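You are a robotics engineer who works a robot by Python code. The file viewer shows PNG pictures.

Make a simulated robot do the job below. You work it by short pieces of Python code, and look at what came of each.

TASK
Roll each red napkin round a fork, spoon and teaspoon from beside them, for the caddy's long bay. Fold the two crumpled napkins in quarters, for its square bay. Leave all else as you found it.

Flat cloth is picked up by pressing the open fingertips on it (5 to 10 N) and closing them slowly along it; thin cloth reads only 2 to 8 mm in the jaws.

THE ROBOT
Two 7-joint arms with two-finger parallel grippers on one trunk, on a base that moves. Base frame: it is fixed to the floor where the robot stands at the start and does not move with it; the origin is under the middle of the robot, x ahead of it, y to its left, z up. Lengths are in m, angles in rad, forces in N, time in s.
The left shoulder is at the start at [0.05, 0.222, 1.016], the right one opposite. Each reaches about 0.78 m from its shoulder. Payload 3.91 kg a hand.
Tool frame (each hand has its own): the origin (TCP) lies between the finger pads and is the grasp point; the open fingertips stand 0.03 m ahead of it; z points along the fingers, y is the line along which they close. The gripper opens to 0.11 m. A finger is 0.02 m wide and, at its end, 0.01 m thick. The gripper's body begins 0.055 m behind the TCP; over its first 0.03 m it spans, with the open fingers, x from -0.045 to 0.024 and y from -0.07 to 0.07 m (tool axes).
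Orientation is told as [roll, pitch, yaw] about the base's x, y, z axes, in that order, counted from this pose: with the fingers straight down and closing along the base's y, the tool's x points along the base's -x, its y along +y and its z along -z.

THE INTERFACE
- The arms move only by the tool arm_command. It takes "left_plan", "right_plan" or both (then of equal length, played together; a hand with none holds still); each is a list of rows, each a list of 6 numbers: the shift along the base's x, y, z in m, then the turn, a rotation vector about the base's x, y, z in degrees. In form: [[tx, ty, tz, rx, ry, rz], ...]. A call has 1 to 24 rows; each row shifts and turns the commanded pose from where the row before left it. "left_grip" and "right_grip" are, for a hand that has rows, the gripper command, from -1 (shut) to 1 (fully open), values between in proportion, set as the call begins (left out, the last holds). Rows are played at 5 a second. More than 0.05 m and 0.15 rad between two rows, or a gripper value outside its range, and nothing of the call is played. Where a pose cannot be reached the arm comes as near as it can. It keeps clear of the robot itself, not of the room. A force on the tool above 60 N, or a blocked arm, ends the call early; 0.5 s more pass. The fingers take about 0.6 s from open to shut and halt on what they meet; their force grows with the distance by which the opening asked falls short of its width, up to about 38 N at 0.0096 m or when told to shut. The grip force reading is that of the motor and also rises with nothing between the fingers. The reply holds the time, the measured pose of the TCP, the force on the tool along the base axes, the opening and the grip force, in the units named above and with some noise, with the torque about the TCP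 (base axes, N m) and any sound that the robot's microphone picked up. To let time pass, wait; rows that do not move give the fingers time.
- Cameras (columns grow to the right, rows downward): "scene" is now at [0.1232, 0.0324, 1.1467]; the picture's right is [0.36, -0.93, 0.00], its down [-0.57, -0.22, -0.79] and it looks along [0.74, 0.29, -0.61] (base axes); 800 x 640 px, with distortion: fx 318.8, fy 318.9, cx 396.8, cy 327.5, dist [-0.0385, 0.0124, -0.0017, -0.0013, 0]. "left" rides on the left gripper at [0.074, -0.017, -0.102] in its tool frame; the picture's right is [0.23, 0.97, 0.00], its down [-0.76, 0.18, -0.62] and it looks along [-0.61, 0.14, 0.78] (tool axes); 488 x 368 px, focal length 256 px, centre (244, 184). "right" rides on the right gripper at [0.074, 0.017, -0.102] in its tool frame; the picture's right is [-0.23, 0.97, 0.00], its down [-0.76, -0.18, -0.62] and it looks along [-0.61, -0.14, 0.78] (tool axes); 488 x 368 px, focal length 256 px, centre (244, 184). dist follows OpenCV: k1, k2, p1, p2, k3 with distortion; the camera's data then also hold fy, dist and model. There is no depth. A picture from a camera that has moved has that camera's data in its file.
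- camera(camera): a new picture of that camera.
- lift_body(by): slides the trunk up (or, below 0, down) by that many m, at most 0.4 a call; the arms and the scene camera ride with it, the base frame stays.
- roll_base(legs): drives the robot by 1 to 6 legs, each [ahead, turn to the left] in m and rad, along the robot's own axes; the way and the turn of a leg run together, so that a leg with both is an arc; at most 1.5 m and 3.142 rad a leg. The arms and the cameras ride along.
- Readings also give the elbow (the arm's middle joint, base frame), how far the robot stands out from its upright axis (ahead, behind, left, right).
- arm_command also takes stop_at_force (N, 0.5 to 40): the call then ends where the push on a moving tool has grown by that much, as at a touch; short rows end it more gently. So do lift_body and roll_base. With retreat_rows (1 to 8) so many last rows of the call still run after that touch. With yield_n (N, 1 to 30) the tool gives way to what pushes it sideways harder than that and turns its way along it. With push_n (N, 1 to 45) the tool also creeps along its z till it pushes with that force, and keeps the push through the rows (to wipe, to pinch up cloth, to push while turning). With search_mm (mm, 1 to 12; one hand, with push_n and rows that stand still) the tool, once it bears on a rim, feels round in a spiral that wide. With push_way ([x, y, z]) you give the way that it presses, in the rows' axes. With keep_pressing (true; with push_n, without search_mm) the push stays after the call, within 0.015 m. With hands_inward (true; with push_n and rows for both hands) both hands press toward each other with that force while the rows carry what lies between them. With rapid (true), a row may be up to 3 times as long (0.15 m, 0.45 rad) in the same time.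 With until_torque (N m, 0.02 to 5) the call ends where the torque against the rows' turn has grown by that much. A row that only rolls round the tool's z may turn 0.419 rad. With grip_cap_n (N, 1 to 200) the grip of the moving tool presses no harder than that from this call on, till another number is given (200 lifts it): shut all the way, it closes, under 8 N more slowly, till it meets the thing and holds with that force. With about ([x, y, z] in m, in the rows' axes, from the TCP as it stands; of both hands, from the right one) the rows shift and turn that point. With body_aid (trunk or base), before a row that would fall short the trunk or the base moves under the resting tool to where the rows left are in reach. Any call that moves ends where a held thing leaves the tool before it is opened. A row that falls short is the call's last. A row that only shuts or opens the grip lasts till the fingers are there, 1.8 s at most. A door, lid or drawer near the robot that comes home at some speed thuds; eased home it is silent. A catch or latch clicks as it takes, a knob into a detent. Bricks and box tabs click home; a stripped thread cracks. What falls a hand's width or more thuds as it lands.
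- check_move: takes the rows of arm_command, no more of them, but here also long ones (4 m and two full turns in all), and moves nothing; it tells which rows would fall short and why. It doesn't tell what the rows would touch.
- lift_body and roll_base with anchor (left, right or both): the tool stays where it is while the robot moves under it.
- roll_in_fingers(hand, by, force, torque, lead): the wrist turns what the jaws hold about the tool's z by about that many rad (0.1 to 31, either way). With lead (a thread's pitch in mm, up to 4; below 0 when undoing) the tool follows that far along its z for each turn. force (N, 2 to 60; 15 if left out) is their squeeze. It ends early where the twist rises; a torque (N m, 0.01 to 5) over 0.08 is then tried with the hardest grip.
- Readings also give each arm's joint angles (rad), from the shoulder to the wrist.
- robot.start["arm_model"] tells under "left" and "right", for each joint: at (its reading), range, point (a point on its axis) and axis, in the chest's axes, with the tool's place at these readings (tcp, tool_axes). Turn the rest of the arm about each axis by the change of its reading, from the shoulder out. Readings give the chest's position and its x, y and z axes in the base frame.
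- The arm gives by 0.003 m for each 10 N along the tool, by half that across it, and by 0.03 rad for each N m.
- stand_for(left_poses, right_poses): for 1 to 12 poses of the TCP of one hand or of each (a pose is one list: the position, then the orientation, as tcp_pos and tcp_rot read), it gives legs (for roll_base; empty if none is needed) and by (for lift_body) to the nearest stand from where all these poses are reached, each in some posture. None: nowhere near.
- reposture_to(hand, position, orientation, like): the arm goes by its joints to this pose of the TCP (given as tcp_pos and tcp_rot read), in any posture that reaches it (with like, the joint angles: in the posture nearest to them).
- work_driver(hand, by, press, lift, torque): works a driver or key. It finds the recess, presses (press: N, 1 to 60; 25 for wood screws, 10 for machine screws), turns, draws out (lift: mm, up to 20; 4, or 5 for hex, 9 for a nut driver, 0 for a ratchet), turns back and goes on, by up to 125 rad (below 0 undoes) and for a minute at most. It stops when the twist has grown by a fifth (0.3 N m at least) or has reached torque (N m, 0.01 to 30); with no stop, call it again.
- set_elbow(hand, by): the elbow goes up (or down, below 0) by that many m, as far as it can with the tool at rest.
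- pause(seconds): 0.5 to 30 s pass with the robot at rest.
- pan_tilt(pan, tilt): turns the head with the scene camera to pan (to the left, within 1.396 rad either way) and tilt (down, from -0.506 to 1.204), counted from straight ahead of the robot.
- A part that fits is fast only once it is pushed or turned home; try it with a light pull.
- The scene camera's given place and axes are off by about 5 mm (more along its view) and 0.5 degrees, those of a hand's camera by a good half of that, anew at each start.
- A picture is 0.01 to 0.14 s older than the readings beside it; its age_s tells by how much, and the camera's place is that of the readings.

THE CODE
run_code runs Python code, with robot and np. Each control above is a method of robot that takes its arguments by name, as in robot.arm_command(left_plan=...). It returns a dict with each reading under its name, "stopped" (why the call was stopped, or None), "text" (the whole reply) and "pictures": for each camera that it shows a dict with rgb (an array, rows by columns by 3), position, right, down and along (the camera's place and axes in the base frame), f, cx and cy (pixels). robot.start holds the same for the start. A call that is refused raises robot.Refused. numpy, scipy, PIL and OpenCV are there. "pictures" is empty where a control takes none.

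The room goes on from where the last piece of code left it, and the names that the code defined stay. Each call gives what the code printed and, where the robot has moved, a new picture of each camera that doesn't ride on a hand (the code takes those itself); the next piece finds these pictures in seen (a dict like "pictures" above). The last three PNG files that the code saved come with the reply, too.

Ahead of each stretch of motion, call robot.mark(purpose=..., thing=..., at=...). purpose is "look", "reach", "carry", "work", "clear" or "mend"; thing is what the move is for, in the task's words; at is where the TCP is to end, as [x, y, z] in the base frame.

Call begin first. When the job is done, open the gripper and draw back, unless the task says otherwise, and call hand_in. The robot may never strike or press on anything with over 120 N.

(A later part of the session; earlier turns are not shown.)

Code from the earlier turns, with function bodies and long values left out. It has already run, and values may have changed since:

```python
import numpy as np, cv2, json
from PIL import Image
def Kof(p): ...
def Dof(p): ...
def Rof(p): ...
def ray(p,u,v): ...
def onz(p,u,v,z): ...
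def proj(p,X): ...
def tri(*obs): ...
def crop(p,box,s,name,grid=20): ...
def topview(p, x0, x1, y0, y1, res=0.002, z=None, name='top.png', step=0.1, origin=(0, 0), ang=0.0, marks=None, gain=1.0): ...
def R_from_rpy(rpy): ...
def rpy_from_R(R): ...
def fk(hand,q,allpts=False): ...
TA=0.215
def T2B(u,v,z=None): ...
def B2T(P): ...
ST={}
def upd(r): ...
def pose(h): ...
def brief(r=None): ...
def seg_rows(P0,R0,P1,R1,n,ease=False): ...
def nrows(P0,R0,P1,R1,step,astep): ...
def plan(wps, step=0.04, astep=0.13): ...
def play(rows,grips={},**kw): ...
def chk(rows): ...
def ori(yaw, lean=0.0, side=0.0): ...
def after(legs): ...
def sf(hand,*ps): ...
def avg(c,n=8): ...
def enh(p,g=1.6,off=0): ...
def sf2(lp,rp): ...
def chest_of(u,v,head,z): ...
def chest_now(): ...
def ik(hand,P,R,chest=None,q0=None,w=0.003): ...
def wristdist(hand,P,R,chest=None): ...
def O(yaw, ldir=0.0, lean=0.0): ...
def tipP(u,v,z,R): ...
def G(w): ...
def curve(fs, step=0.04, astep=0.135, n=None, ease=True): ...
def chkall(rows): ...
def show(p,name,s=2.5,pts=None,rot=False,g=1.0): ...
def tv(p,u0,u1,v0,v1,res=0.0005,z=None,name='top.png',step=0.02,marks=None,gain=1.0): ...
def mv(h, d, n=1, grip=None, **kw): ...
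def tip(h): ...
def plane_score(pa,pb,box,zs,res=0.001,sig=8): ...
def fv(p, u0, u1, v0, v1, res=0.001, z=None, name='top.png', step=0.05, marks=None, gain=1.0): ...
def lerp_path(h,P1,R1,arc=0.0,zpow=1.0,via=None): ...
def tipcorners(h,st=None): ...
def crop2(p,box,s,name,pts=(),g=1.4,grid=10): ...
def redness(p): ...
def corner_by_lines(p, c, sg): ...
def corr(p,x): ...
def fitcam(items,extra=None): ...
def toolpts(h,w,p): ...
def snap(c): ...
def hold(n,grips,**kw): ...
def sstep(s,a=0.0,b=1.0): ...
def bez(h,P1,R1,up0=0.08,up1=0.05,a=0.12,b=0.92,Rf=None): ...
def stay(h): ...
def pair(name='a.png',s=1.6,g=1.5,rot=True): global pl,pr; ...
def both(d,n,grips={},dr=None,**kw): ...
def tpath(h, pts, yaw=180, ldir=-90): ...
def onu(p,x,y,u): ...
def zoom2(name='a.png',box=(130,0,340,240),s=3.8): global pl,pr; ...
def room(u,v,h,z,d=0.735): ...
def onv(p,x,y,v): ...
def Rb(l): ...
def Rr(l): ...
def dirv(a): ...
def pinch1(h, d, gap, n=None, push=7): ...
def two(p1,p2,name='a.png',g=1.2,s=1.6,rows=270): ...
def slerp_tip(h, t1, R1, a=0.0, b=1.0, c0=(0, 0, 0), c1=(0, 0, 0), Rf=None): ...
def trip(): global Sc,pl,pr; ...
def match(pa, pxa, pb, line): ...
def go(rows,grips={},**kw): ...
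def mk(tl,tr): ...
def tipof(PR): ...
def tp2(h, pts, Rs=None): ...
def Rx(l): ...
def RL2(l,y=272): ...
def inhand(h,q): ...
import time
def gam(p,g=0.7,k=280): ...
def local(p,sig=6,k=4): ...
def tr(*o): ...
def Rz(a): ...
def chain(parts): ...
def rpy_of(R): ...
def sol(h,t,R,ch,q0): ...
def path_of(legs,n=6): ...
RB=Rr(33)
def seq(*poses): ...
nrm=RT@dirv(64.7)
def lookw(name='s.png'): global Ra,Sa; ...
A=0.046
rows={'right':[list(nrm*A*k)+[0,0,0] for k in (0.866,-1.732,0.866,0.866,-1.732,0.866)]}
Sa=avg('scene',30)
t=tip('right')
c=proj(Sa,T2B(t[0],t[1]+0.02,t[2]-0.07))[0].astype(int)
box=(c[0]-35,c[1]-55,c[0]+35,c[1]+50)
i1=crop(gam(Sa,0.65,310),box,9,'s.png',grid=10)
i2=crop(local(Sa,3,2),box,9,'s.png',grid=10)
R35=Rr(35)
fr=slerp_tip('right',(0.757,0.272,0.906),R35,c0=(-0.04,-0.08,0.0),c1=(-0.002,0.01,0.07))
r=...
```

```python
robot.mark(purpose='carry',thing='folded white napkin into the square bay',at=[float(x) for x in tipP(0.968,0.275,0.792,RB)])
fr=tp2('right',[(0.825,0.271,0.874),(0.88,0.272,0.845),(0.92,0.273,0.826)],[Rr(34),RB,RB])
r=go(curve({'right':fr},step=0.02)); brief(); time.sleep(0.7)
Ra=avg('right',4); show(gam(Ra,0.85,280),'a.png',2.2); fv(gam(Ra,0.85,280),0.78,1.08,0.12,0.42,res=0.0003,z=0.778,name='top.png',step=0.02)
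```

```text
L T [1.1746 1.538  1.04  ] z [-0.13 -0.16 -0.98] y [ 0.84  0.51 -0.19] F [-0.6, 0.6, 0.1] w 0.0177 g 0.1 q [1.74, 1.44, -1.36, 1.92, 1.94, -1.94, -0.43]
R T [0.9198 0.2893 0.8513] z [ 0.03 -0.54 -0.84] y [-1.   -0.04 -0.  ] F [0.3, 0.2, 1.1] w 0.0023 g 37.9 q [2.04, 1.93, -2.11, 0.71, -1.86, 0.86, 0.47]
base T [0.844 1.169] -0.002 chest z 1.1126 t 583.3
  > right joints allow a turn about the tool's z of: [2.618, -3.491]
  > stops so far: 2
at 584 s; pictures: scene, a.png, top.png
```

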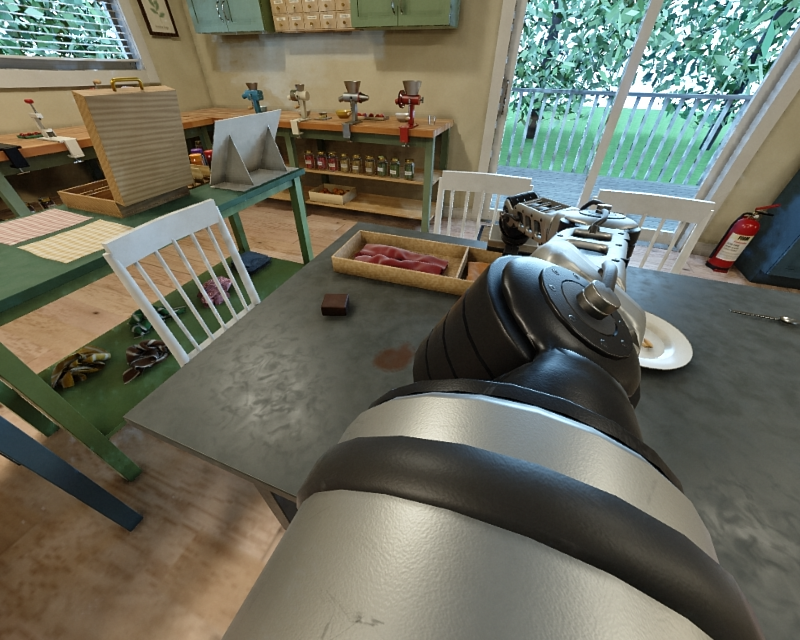

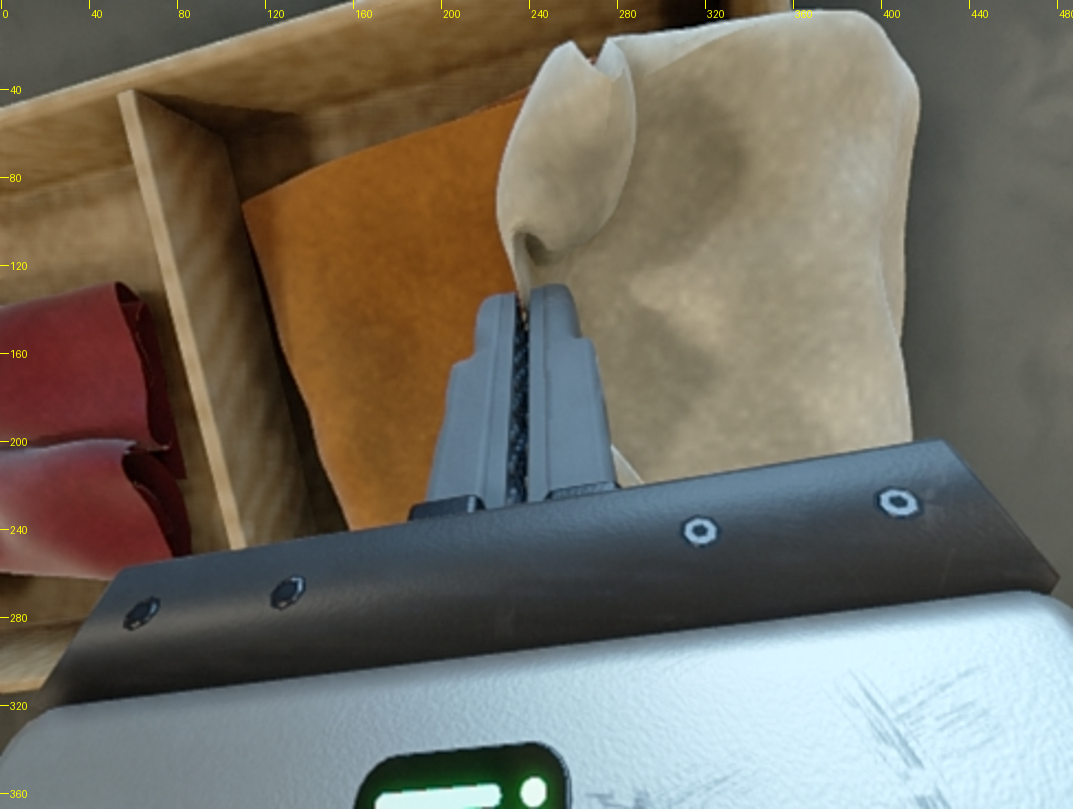

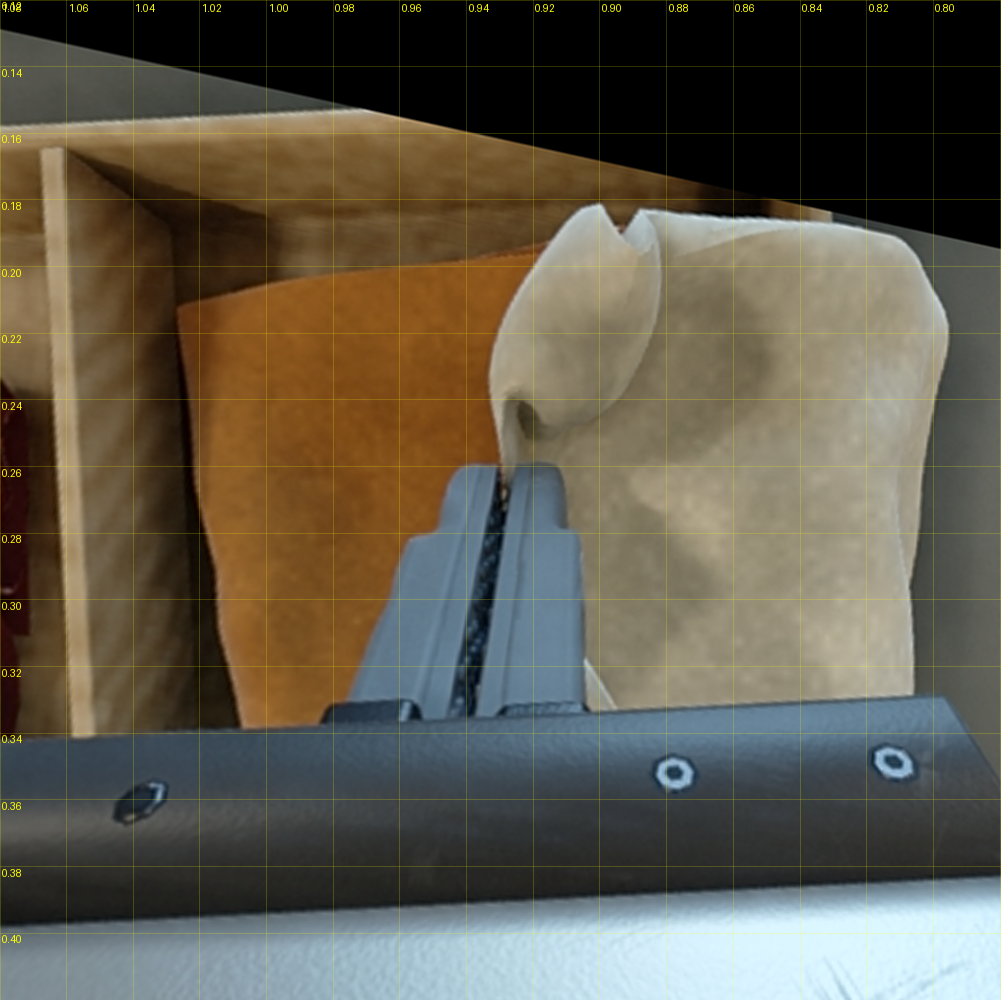

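```python
fr=tp2('right',[(0.95,0.274,0.808),(0.966,0.275,0.794)],[RB,RB])
r=go(curve({'right':fr},step=0.014)); brief(); time.sleep(0.7); print(tip('right'))
Ra=avg('right',4); show(gam(Ra,0.85,280),'a.png',2.2); fv(gam(Ra,0.85,280),0.78,1.08,0.12,0.42,res=0.0003,z=0.778,name='top.png',step=0.02)
```

```text
L T [1.1745 1.538  1.0401] z [-0.13 -0.16 -0.98] y [ 0.84  0.51 -0.19] F [-0.7, 0.6, 0.2] w 0.0177 g 0.0 q [1.74, 1.44, -1.36, 1.92, 1.94, -1.94, -0.43]
R T [0.9651 0.2911 0.8192] z [ 0.03 -0.54 -0.84] y [-1.   -0.05 -0.  ] F [-1.5, 0.3, -0.4] w 0.0023 g 38.1 q [2.32, 1.81, -2.58, 0.61, -1.74, 0.76, 0.54]
base T [0.844 1.169] -0.002 chest z 1.1126 t 585.6
  > right joints allow a turn about the tool's z of: [2.443, -3.491]
  > stops so far: 2
[0.96600497 0.27477853 0.79404061]
at 586 s; pictures: scene, a.png, top.png
```

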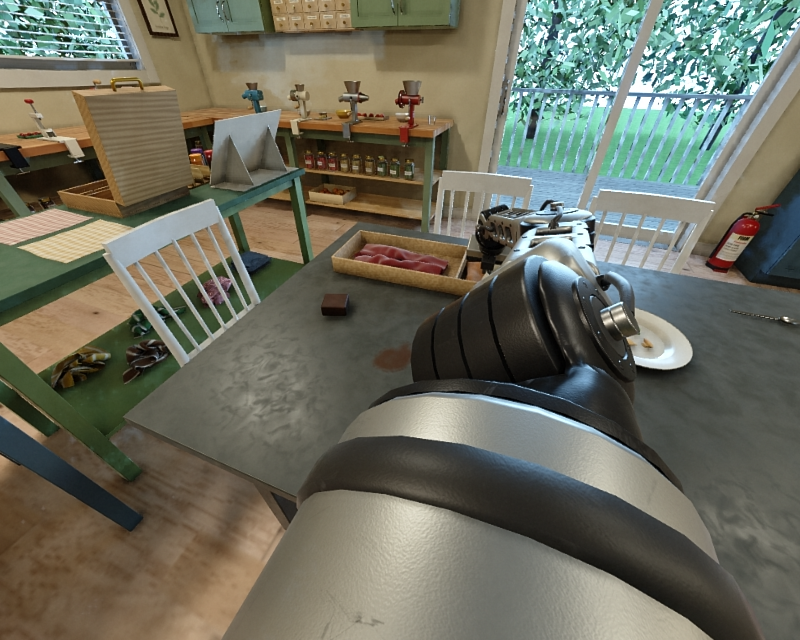

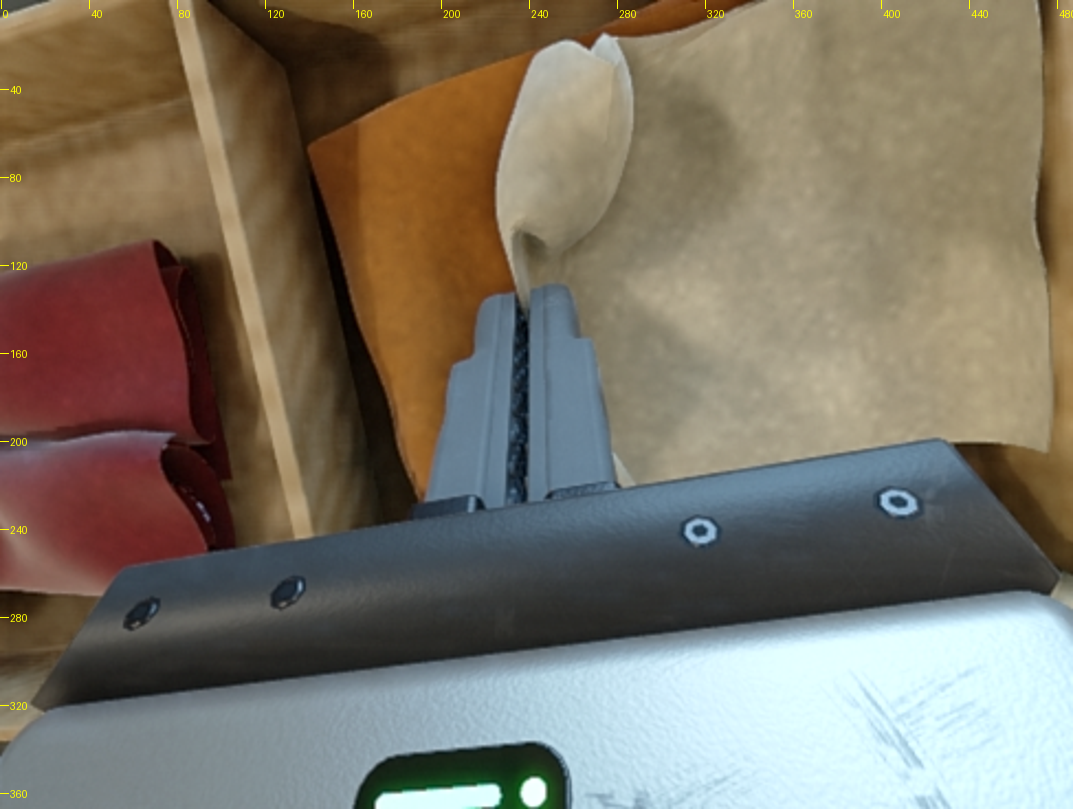

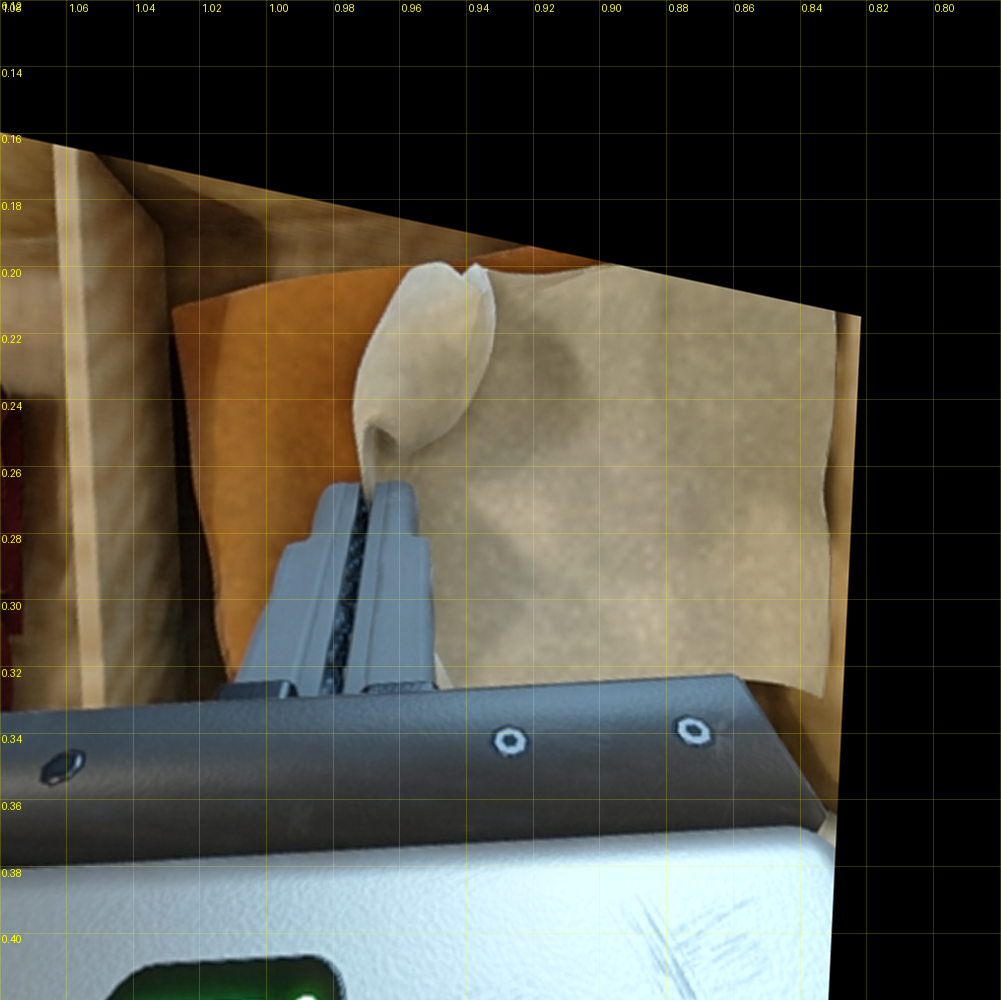

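```python
r=go(curve({'right':tp2('right',[(0.978,0.276,0.792)],[RB])},n=2,ease=False))
if r:
    p0=snap('right')
    robot.mark(purpose='clear',thing='folded white napkin in the square bay',at=[float(x) for x in tipP(1.008,0.28,0.792,R35)])
    r=hold(2,{'right':G(0.016)})
    p1=snap('right')
    fr=tp2('right',[(0.995,0.278,0.790),(1.008,0.280,0.791)],[Rr(34),R35])
    r=go(curve({'right':fr},n=4,ease=False)); brief(); time.sleep(0.4)
    Ra=avg('right',4); show(gam(Ra,0.85,280),'a.png',2.2); two(gam(p0,0.85,280),gam(p1,0.85,280),'b.png',g=1,s=1.5,rows=260)
```

```text
L T [1.1744 1.5381 1.0401] z [-0.13 -0.16 -0.98] y [ 0.84  0.51 -0.19] F [-0.9, 0.7, -0.2] w 0.0177 g 0.1 q [1.74, 1.44, -1.36, 1.92, 1.94, -1.94, -0.43]
R T [1.0076 0.2972 0.8164] z [ 0.03 -0.57 -0.82] y [-1.   -0.05 -0.  ] F [0.1, -0.8, 0.3] w 0.0164 g 0.0 q [2.8, 1.93, -2.56, 0.65, -2.28, 0.9, 0.6]
base T [0.844 1.169] -0.002 chest z 1.1126 t 588.3
  > right joints allow a turn about the tool's z of: [2.443, -3.491]
  > stops so far: 2
at 588 s; pictures: scene, a.png, b.png
```

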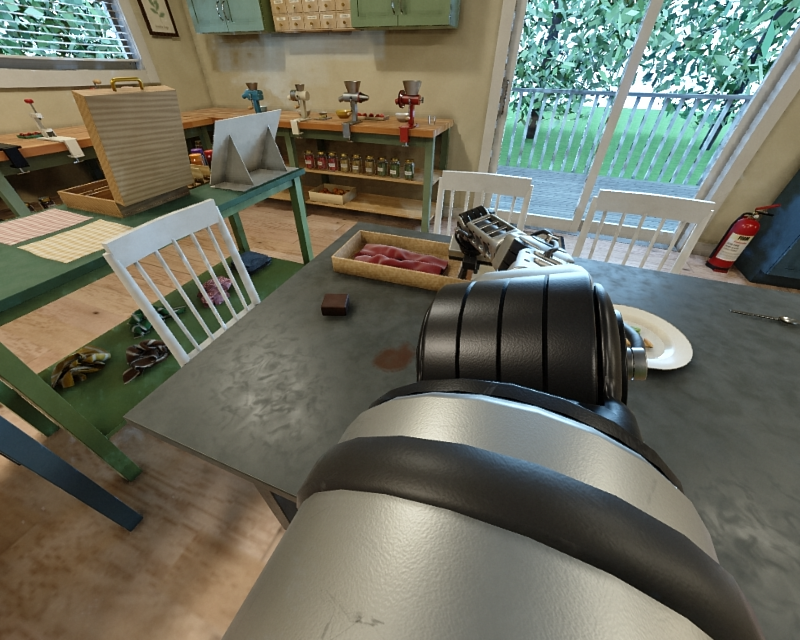

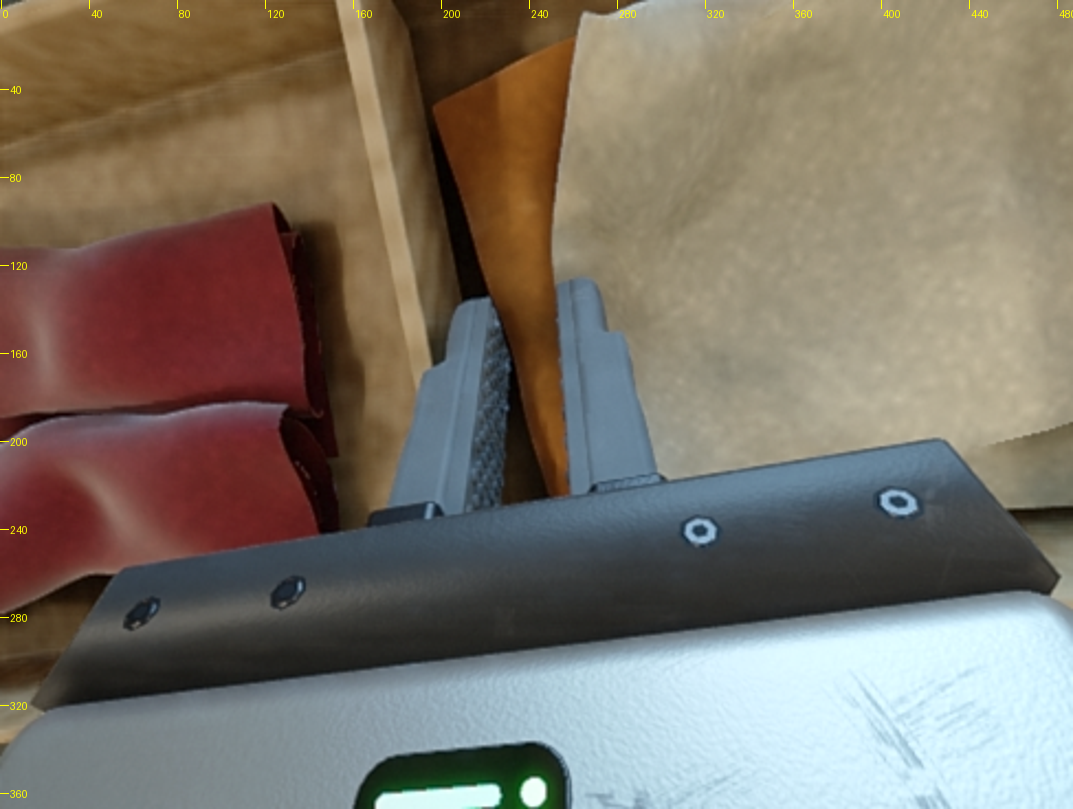

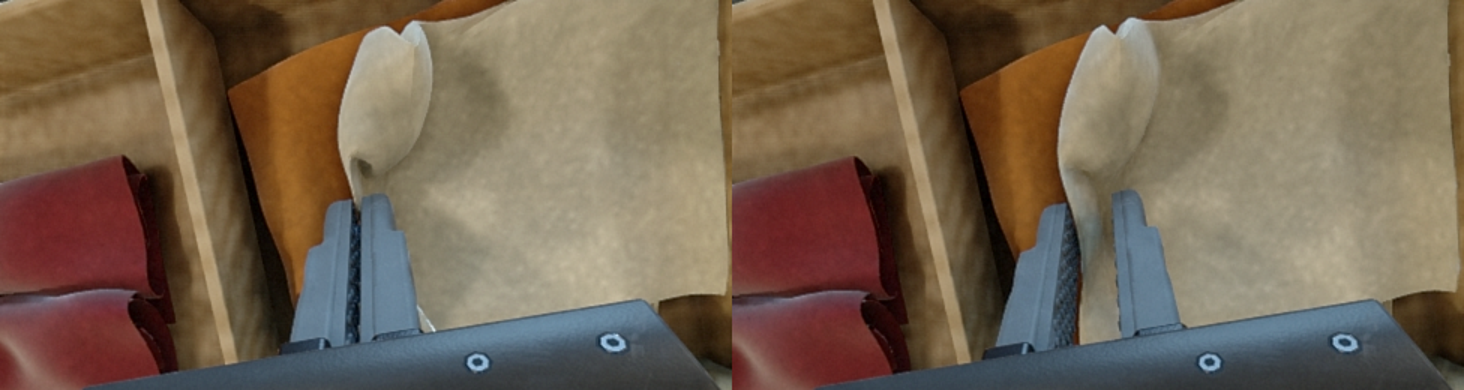

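```python
robot.mark(purpose='clear',thing='square bay',at=[float(x) for x in tipP(0.95,0.335,0.91,RB)])
fr=tp2('right',[(1.008,0.286,0.82),(0.99,0.305,0.87),(0.95,0.335,0.91)],[R35,Rr(36),Rr(38)])
r=go(curve({'right':fr},step=0.028)); brief(); time.sleep(0.6)
Ra=avg('right',10); show(gam(Ra,0.85,280),'a.png',2.4); fv(gam(Ra,0.85,280),0.80,1.10,0.12,0.42,res=0.0003,z=0.778,name='top.png',step=0.02)
```

```text
L T [1.1746 1.538  1.04  ] z [-0.13 -0.16 -0.98] y [ 0.84  0.51 -0.19] F [-0.7, 0.6, 0.2] w 0.0177 g 0.1 q [1.74, 1.44, -1.36, 1.92, 1.94, -1.94, -0.43]
R T [0.949  0.3532 0.9327] z [ 0.03 -0.61 -0.79] y [-1.   -0.05  0.01] F [0.6, -0.3, -1.1] w 0.0164 g 0.0 q [2.26, 2.19, -1.75, 1.37, -2.44, 1.33, 0.65]
base T [0.844 1.169] -0.002 chest z 1.1124 t 590.1
  > right joints allow a turn about the tool's z of: [2.618, -4.014]
  > stops so far: 2
at 590 s; pictures: scene, a.png, top.png
```

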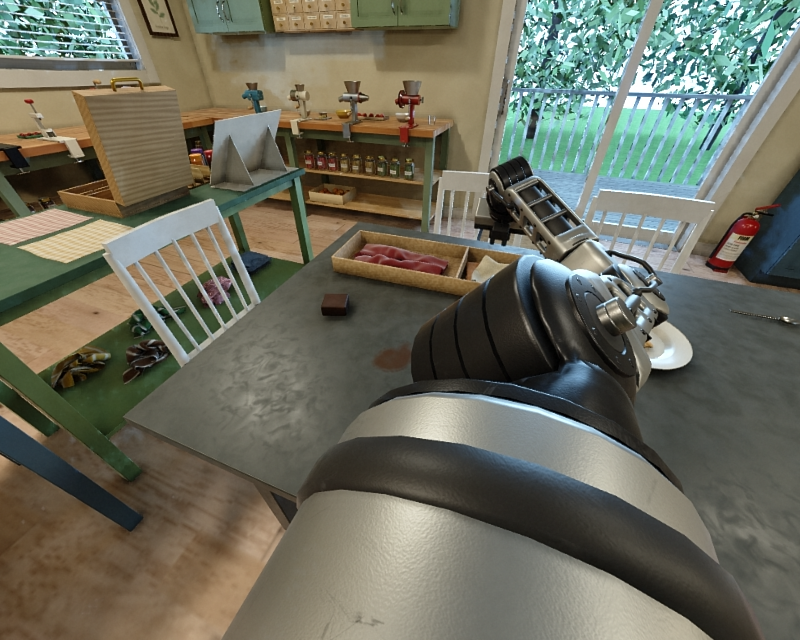

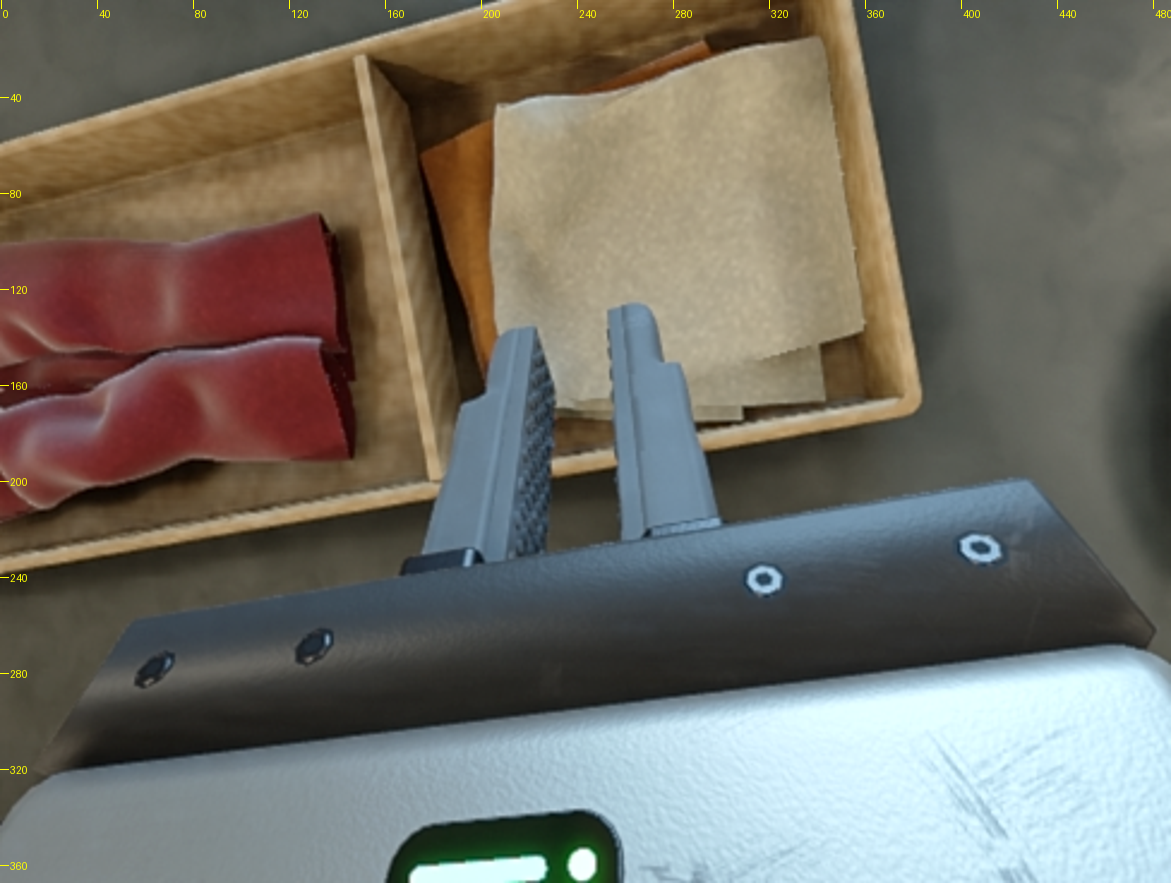

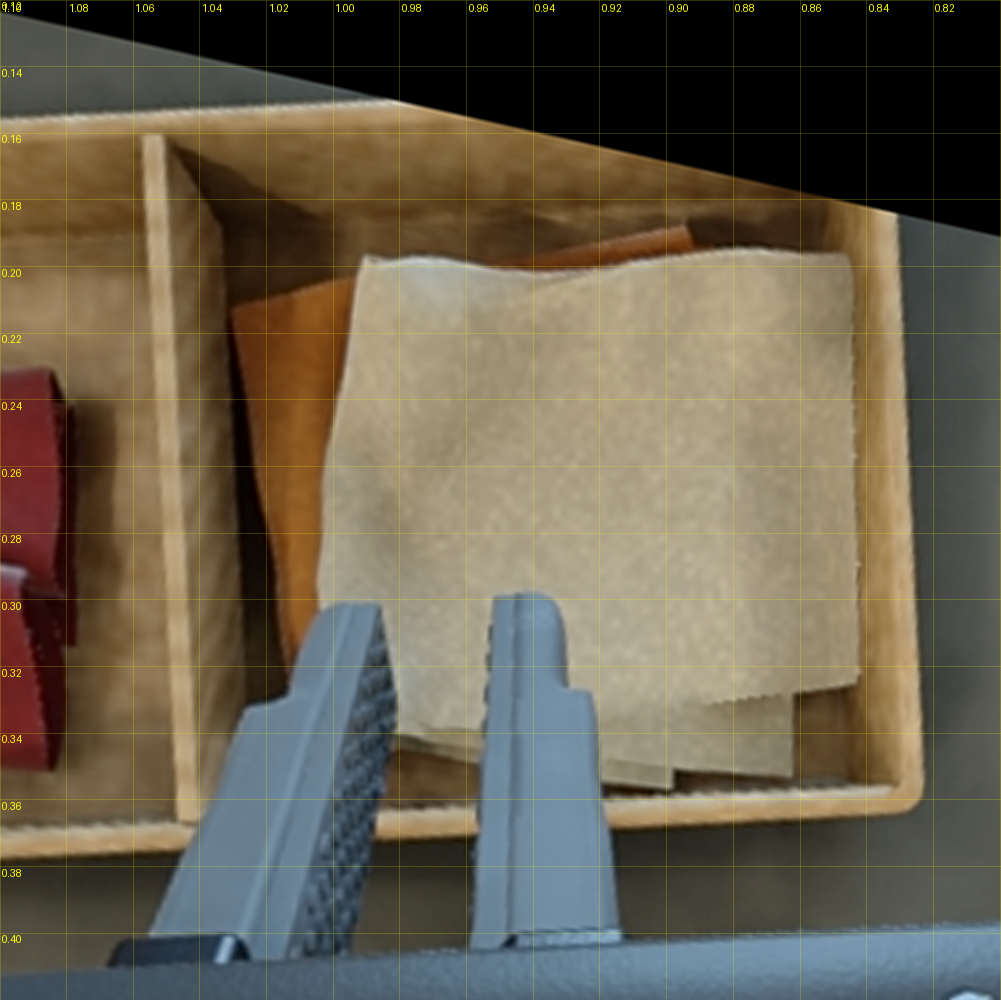

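```python
Sa=avg('scene',24)
crop(gam(Sa,0.8,290),(450,235,530,295),14,'s.png',grid=10)
i=crop(gam(Ra,0.85,290),(170,0,390,200),5.5,'a.png',grid=20)
crop(local(Ra,5,5),(170,0,390,200),5.5,'b.png',grid=20)
print('corner',match(Ra,(206,43),Sa,[(484,255),(486,255),(488,257)]))
for z in (0.78,0.79,0.80,0.81): 
    q=onz(Ra,206,43,z); print(z,B2T(q).round(3),proj(Sa,q).round(1))
```

```text
corner (array([0.985, 0.214, 0.809]), 0.2, array([484., 255.]))
0.78 [0.991 0.198 0.78 ] [[481. 261.]]
0.79 [0.989 0.203 0.79 ] [[481.9 259. ]]
0.8 [0.987 0.209 0.8  ] [[482.9 256.9]]
0.81 [0.985 0.215 0.81 ] [[483.9 254.8]]
at 590 s; pictures: s.png, a.png, b.png
```

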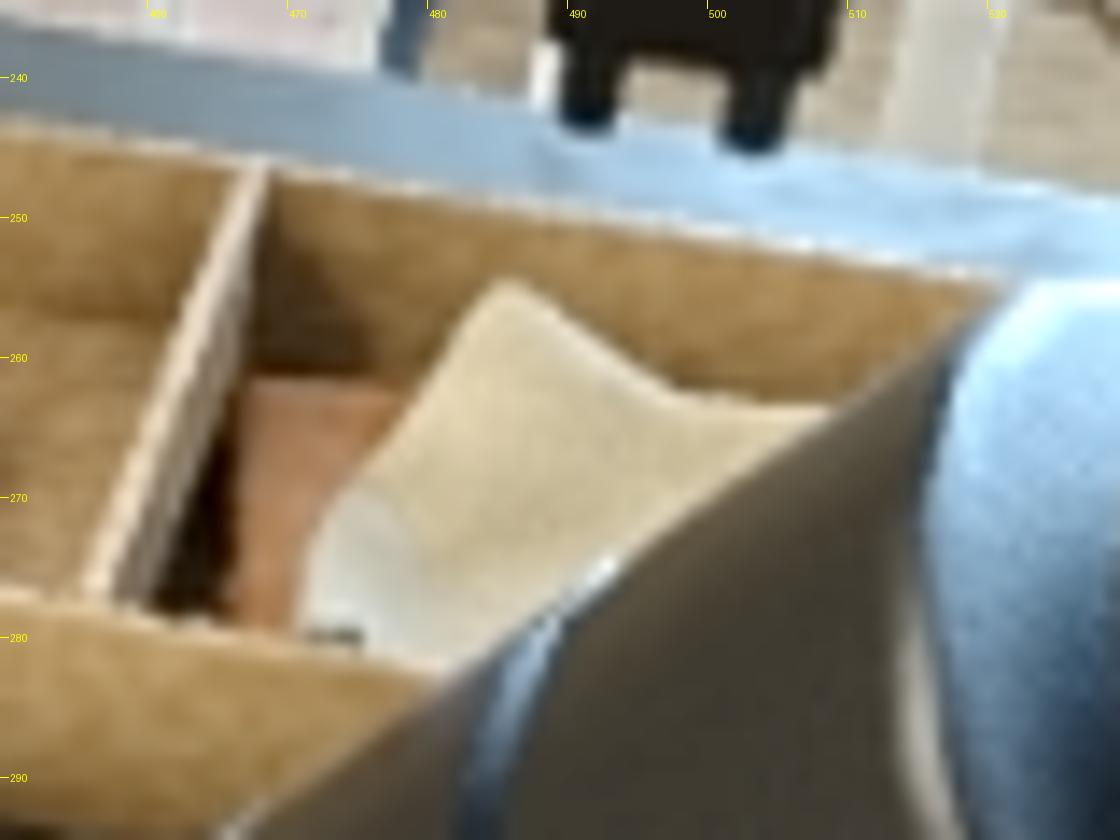

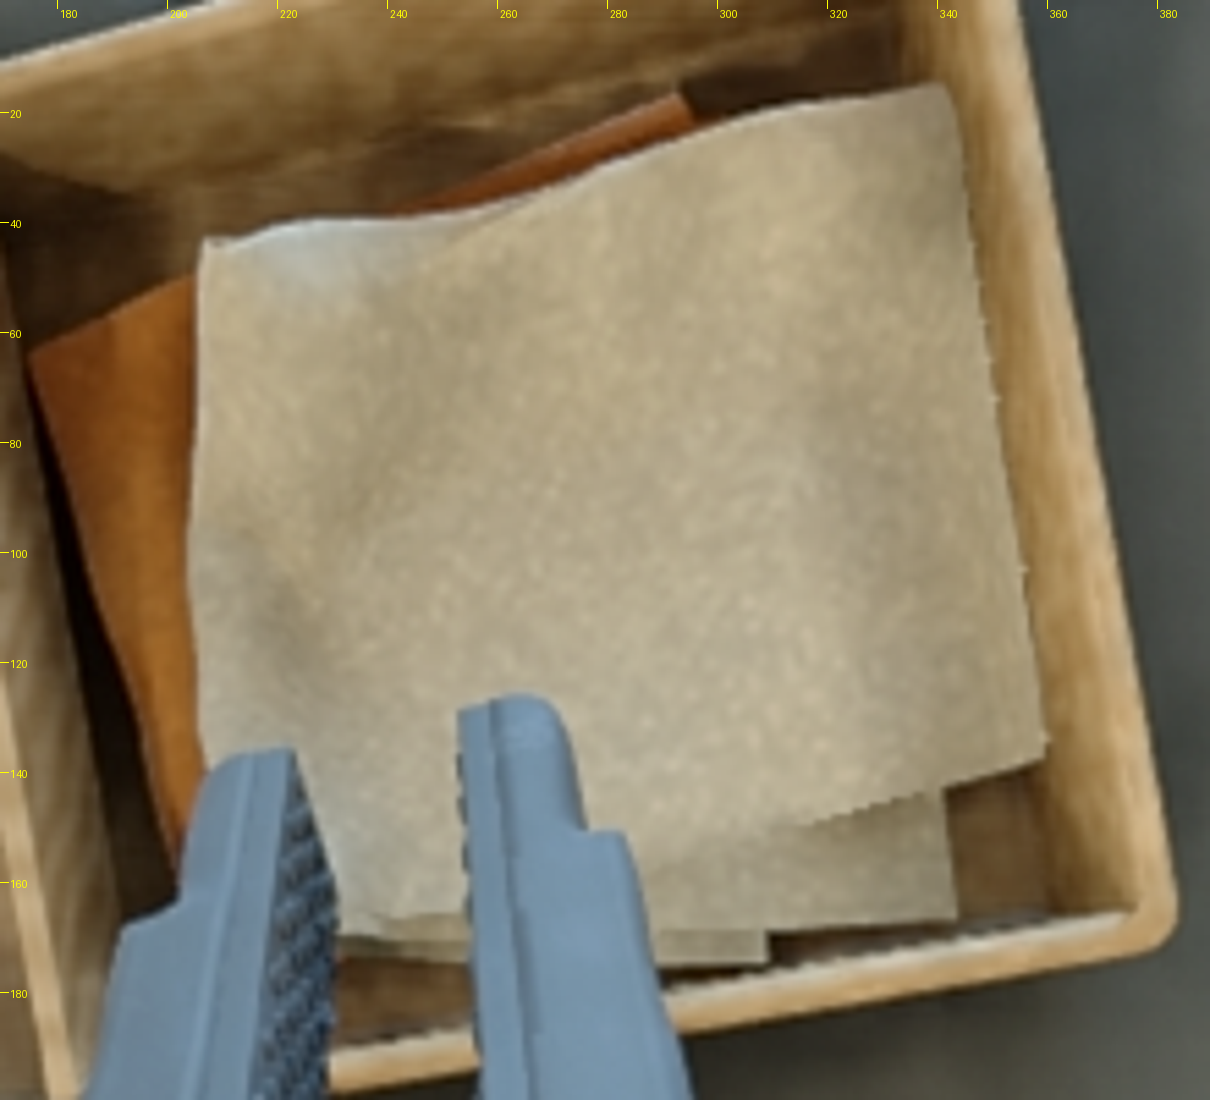

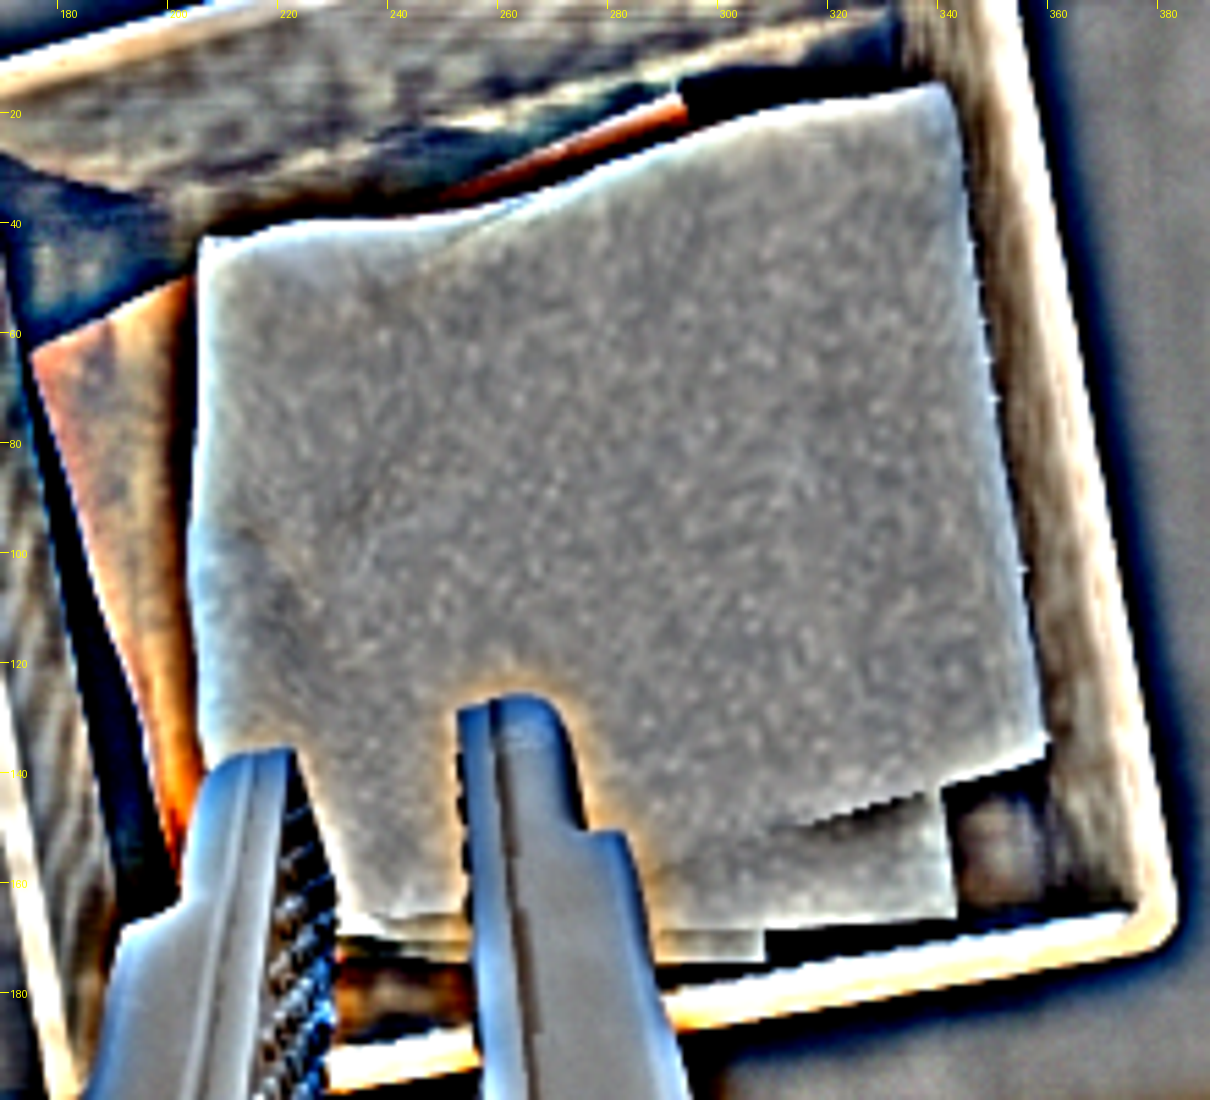

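```python
def clear_of_caddy(t,R):
    P=tipP(*t,R); pts=[]
    for z in np.linspace(-0.055,-0.16,22):
        for x,ys in ((-0.024,np.linspace(-.07,.07,29)),(-0.048,np.linspace(-.025,.025,11))):
            for y in ys: pts.append(B2T(P+R@np.array([x,y,z])))
    pts=np.array(pts); a=np.radians(2.7); d=pts[:,:2]-np.array([0.832,0.359]); s=d@np.array([np.cos(a),np.sin(a)]); w=d@np.array([-np.sin(a),np.cos(a)])
    near=pts[(w>-0.006)&(w<0.012),2]; div=pts[(s>0.192)&(s<0.21)&(w<0.01),2]
    return [round(float(q.min()),3) if len(q) else None for q in (near,div,pts[:,2])]
ch=chest_of(0.844,1.169,0,1.02)
for ld,l in [(-76,51),(-72,50),(-80,48),(-72,54)]:
    R=O(ld+180,ld,l); t=(0.988,0.216,0.781); print(ld,l,round(wristdist('right',tipP(*t,R),R,ch),3),clear_of_caddy(t,R))
R=O(104,-76,51); print(robot.check_move(right_plan=seq(((0.975,0.222,0.83),R),((0.988,0.216,0.781),R)))['text'])
```

```text
-76 51 0.576 [0.835, 0.816, 0.797]
-72 50 0.581 [0.841, 0.817, 0.799]
-80 48 0.581 [0.846, 0.82, 0.802]
-72 54 0.574 [0.827, 0.812, 0.792]
right hand would fall short: row 2 (row 2: joint 1, 3 at its end (1 is at the shoulder); short by 0.026 m and 0.0 rad; the last pose is in reach with the trunk moved by -0.05 m; with body_aid the robot looks for a place from which the rows are in reach)
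at 590 s; pictures: scene
```

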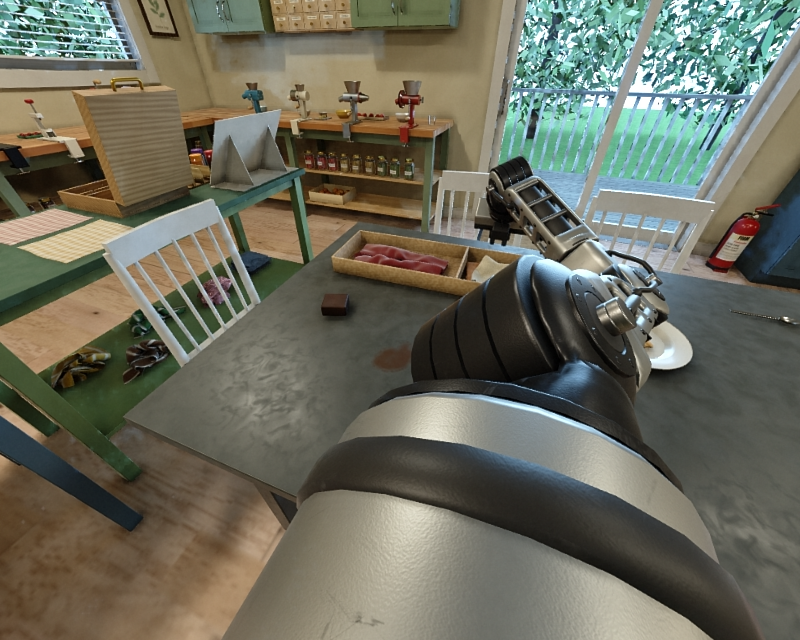

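```python
RPat=O(100,-80,48)
robot.mark(purpose='work',thing='white napkin: pat its raised corner flat',at=[float(x) for x in tipP(0.988,0.217,0.781,RPat)])
upd(robot.lift_body(by=-0.08,anchor='right')); brief()
print(robot.check_move(right_plan=seq(((0.978,0.220,0.828),RPat),((0.989,0.216,0.780),RPat)))['text'])
fr=slerp_tip('right',(0.978,0.220,0.828),RPat,c1=(-0.008,0.008,0.03))
r=go(curve({'right':fr},step=0.03),{'right':G(0.004)})
if r:
    p0=snap('right'); print(tip('right'))
    show(gam(p0,0.85,280),'a.png',2.2,pts=[(0.985,0.214,0.809),(0.989,0.216,0.78)])
```

```text
L T [1.1742 1.5383 0.9606] z [-0.13 -0.16 -0.98] y [ 0.84  0.51 -0.19] F [-2.6, 2.9, -0.5] w 0.0177 g 0.1 q [1.75, 1.44, -1.37, 1.92, 1.95, -1.94, -0.43]
R T [0.9492 0.3535 0.9333] z [ 0.03 -0.61 -0.79] y [-1.   -0.05  0.01] F [1.1, 1.4, -0.5] w 0.0164 g 0.1 q [2.22, 2.09, -1.53, 1.36, -2.44, 1.52, 0.56]
base T [0.844 1.169] -0.002 chest z 1.0318 t 591.9
  > stops so far: 2
every row is in reach
[0.97826845 0.21941632 0.8277546 ]
at 593 s; pictures: scene, a.png
```

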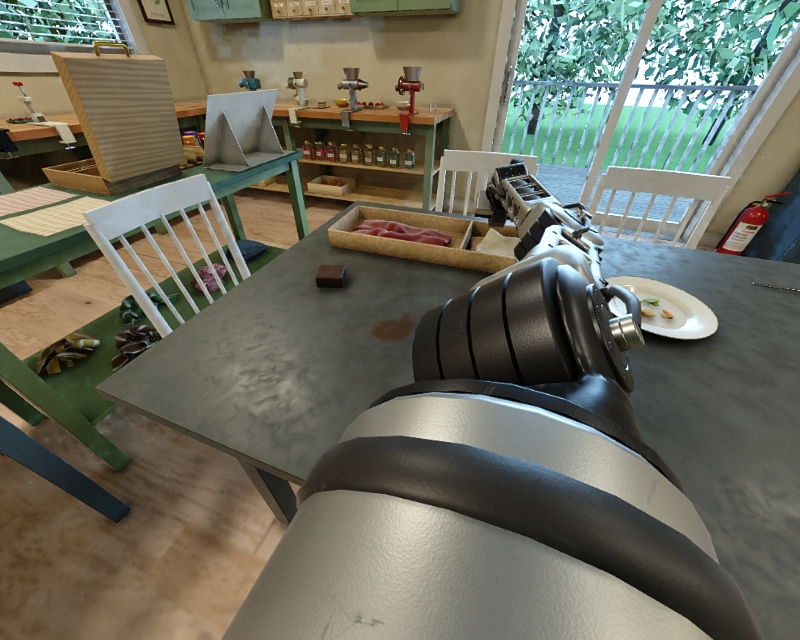

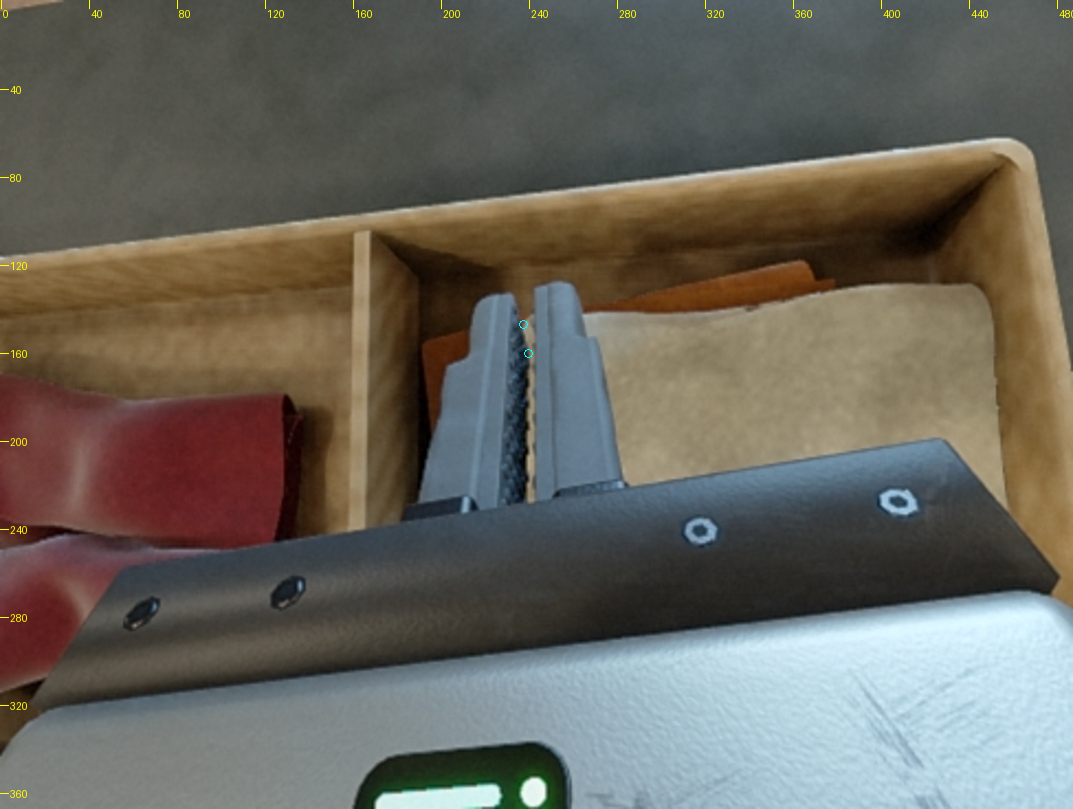

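```python
fr=slerp_tip('right',(0.991,0.213,0.778),RPat,c0=(0.001,-0.001,-0.015),c1=(-0.004,0.001,0.012))
r=go(curve({'right':fr},n=6),stop_at_force=5); print(tip('right'),ST['right_ft_force'])
if r:
    p1=snap('right')
    robot.mark(purpose='clear',thing='square bay',at=[float(x) for x in tipP(0.965,0.33,0.90,Rr(42))])
    t=tip('right')
    fr=tp2('right',[t+np.array([0.001,0.001,0.02]),(0.985,0.25,0.845),(0.965,0.33,0.90)],[RPat,O(98,-82,46),Rr(42)])
    r=go(curve({'right':fr},step=0.028)); brief(); time.sleep(0.8)
    Ra=avg('right',10); Sa=avg('scene',20)
    two(gam(p1,0.85,280),gam(Ra,0.85,280),'a.png',g=1,s=1.5,rows=260); crop(gam(Sa,0.8,290),(450,215,540,285),12,'s.png',grid=10); fv(gam(Ra,0.85,280),0.80,1.10,0.12,0.42,res=0.0003,z=0.778,name='top.png',step=0.02)
```

```text
[0.99080071 0.2148199  0.77884331] [0.8, 2.4, 1.0]
L T [1.1743 1.5383 0.9602] z [-0.13 -0.16 -0.98] y [ 0.84  0.51 -0.19] F [-1.7, 2.8, -0.2] w 0.0177 g 0.0 q [1.75, 1.44, -1.37, 1.92, 1.95, -1.94, -0.43]
R T [0.9633 0.3481 0.9212] z [ 0.03 -0.67 -0.75] y [-1.   -0.05 -0.  ] F [1.9, 1.2, -1.6] w 0.004 g 0.0 q [2.25, 2.11, -1.62, 1.39, -2.49, 1.43, 0.62]
base T [0.844 1.169] -0.002 chest z 1.032 t 598.2
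  > right joints allow a turn about the tool's z of: [2.618, -4.014]
  > stops so far: 2
at 598 s; pictures: scene, a.png, s.png, top.png
```

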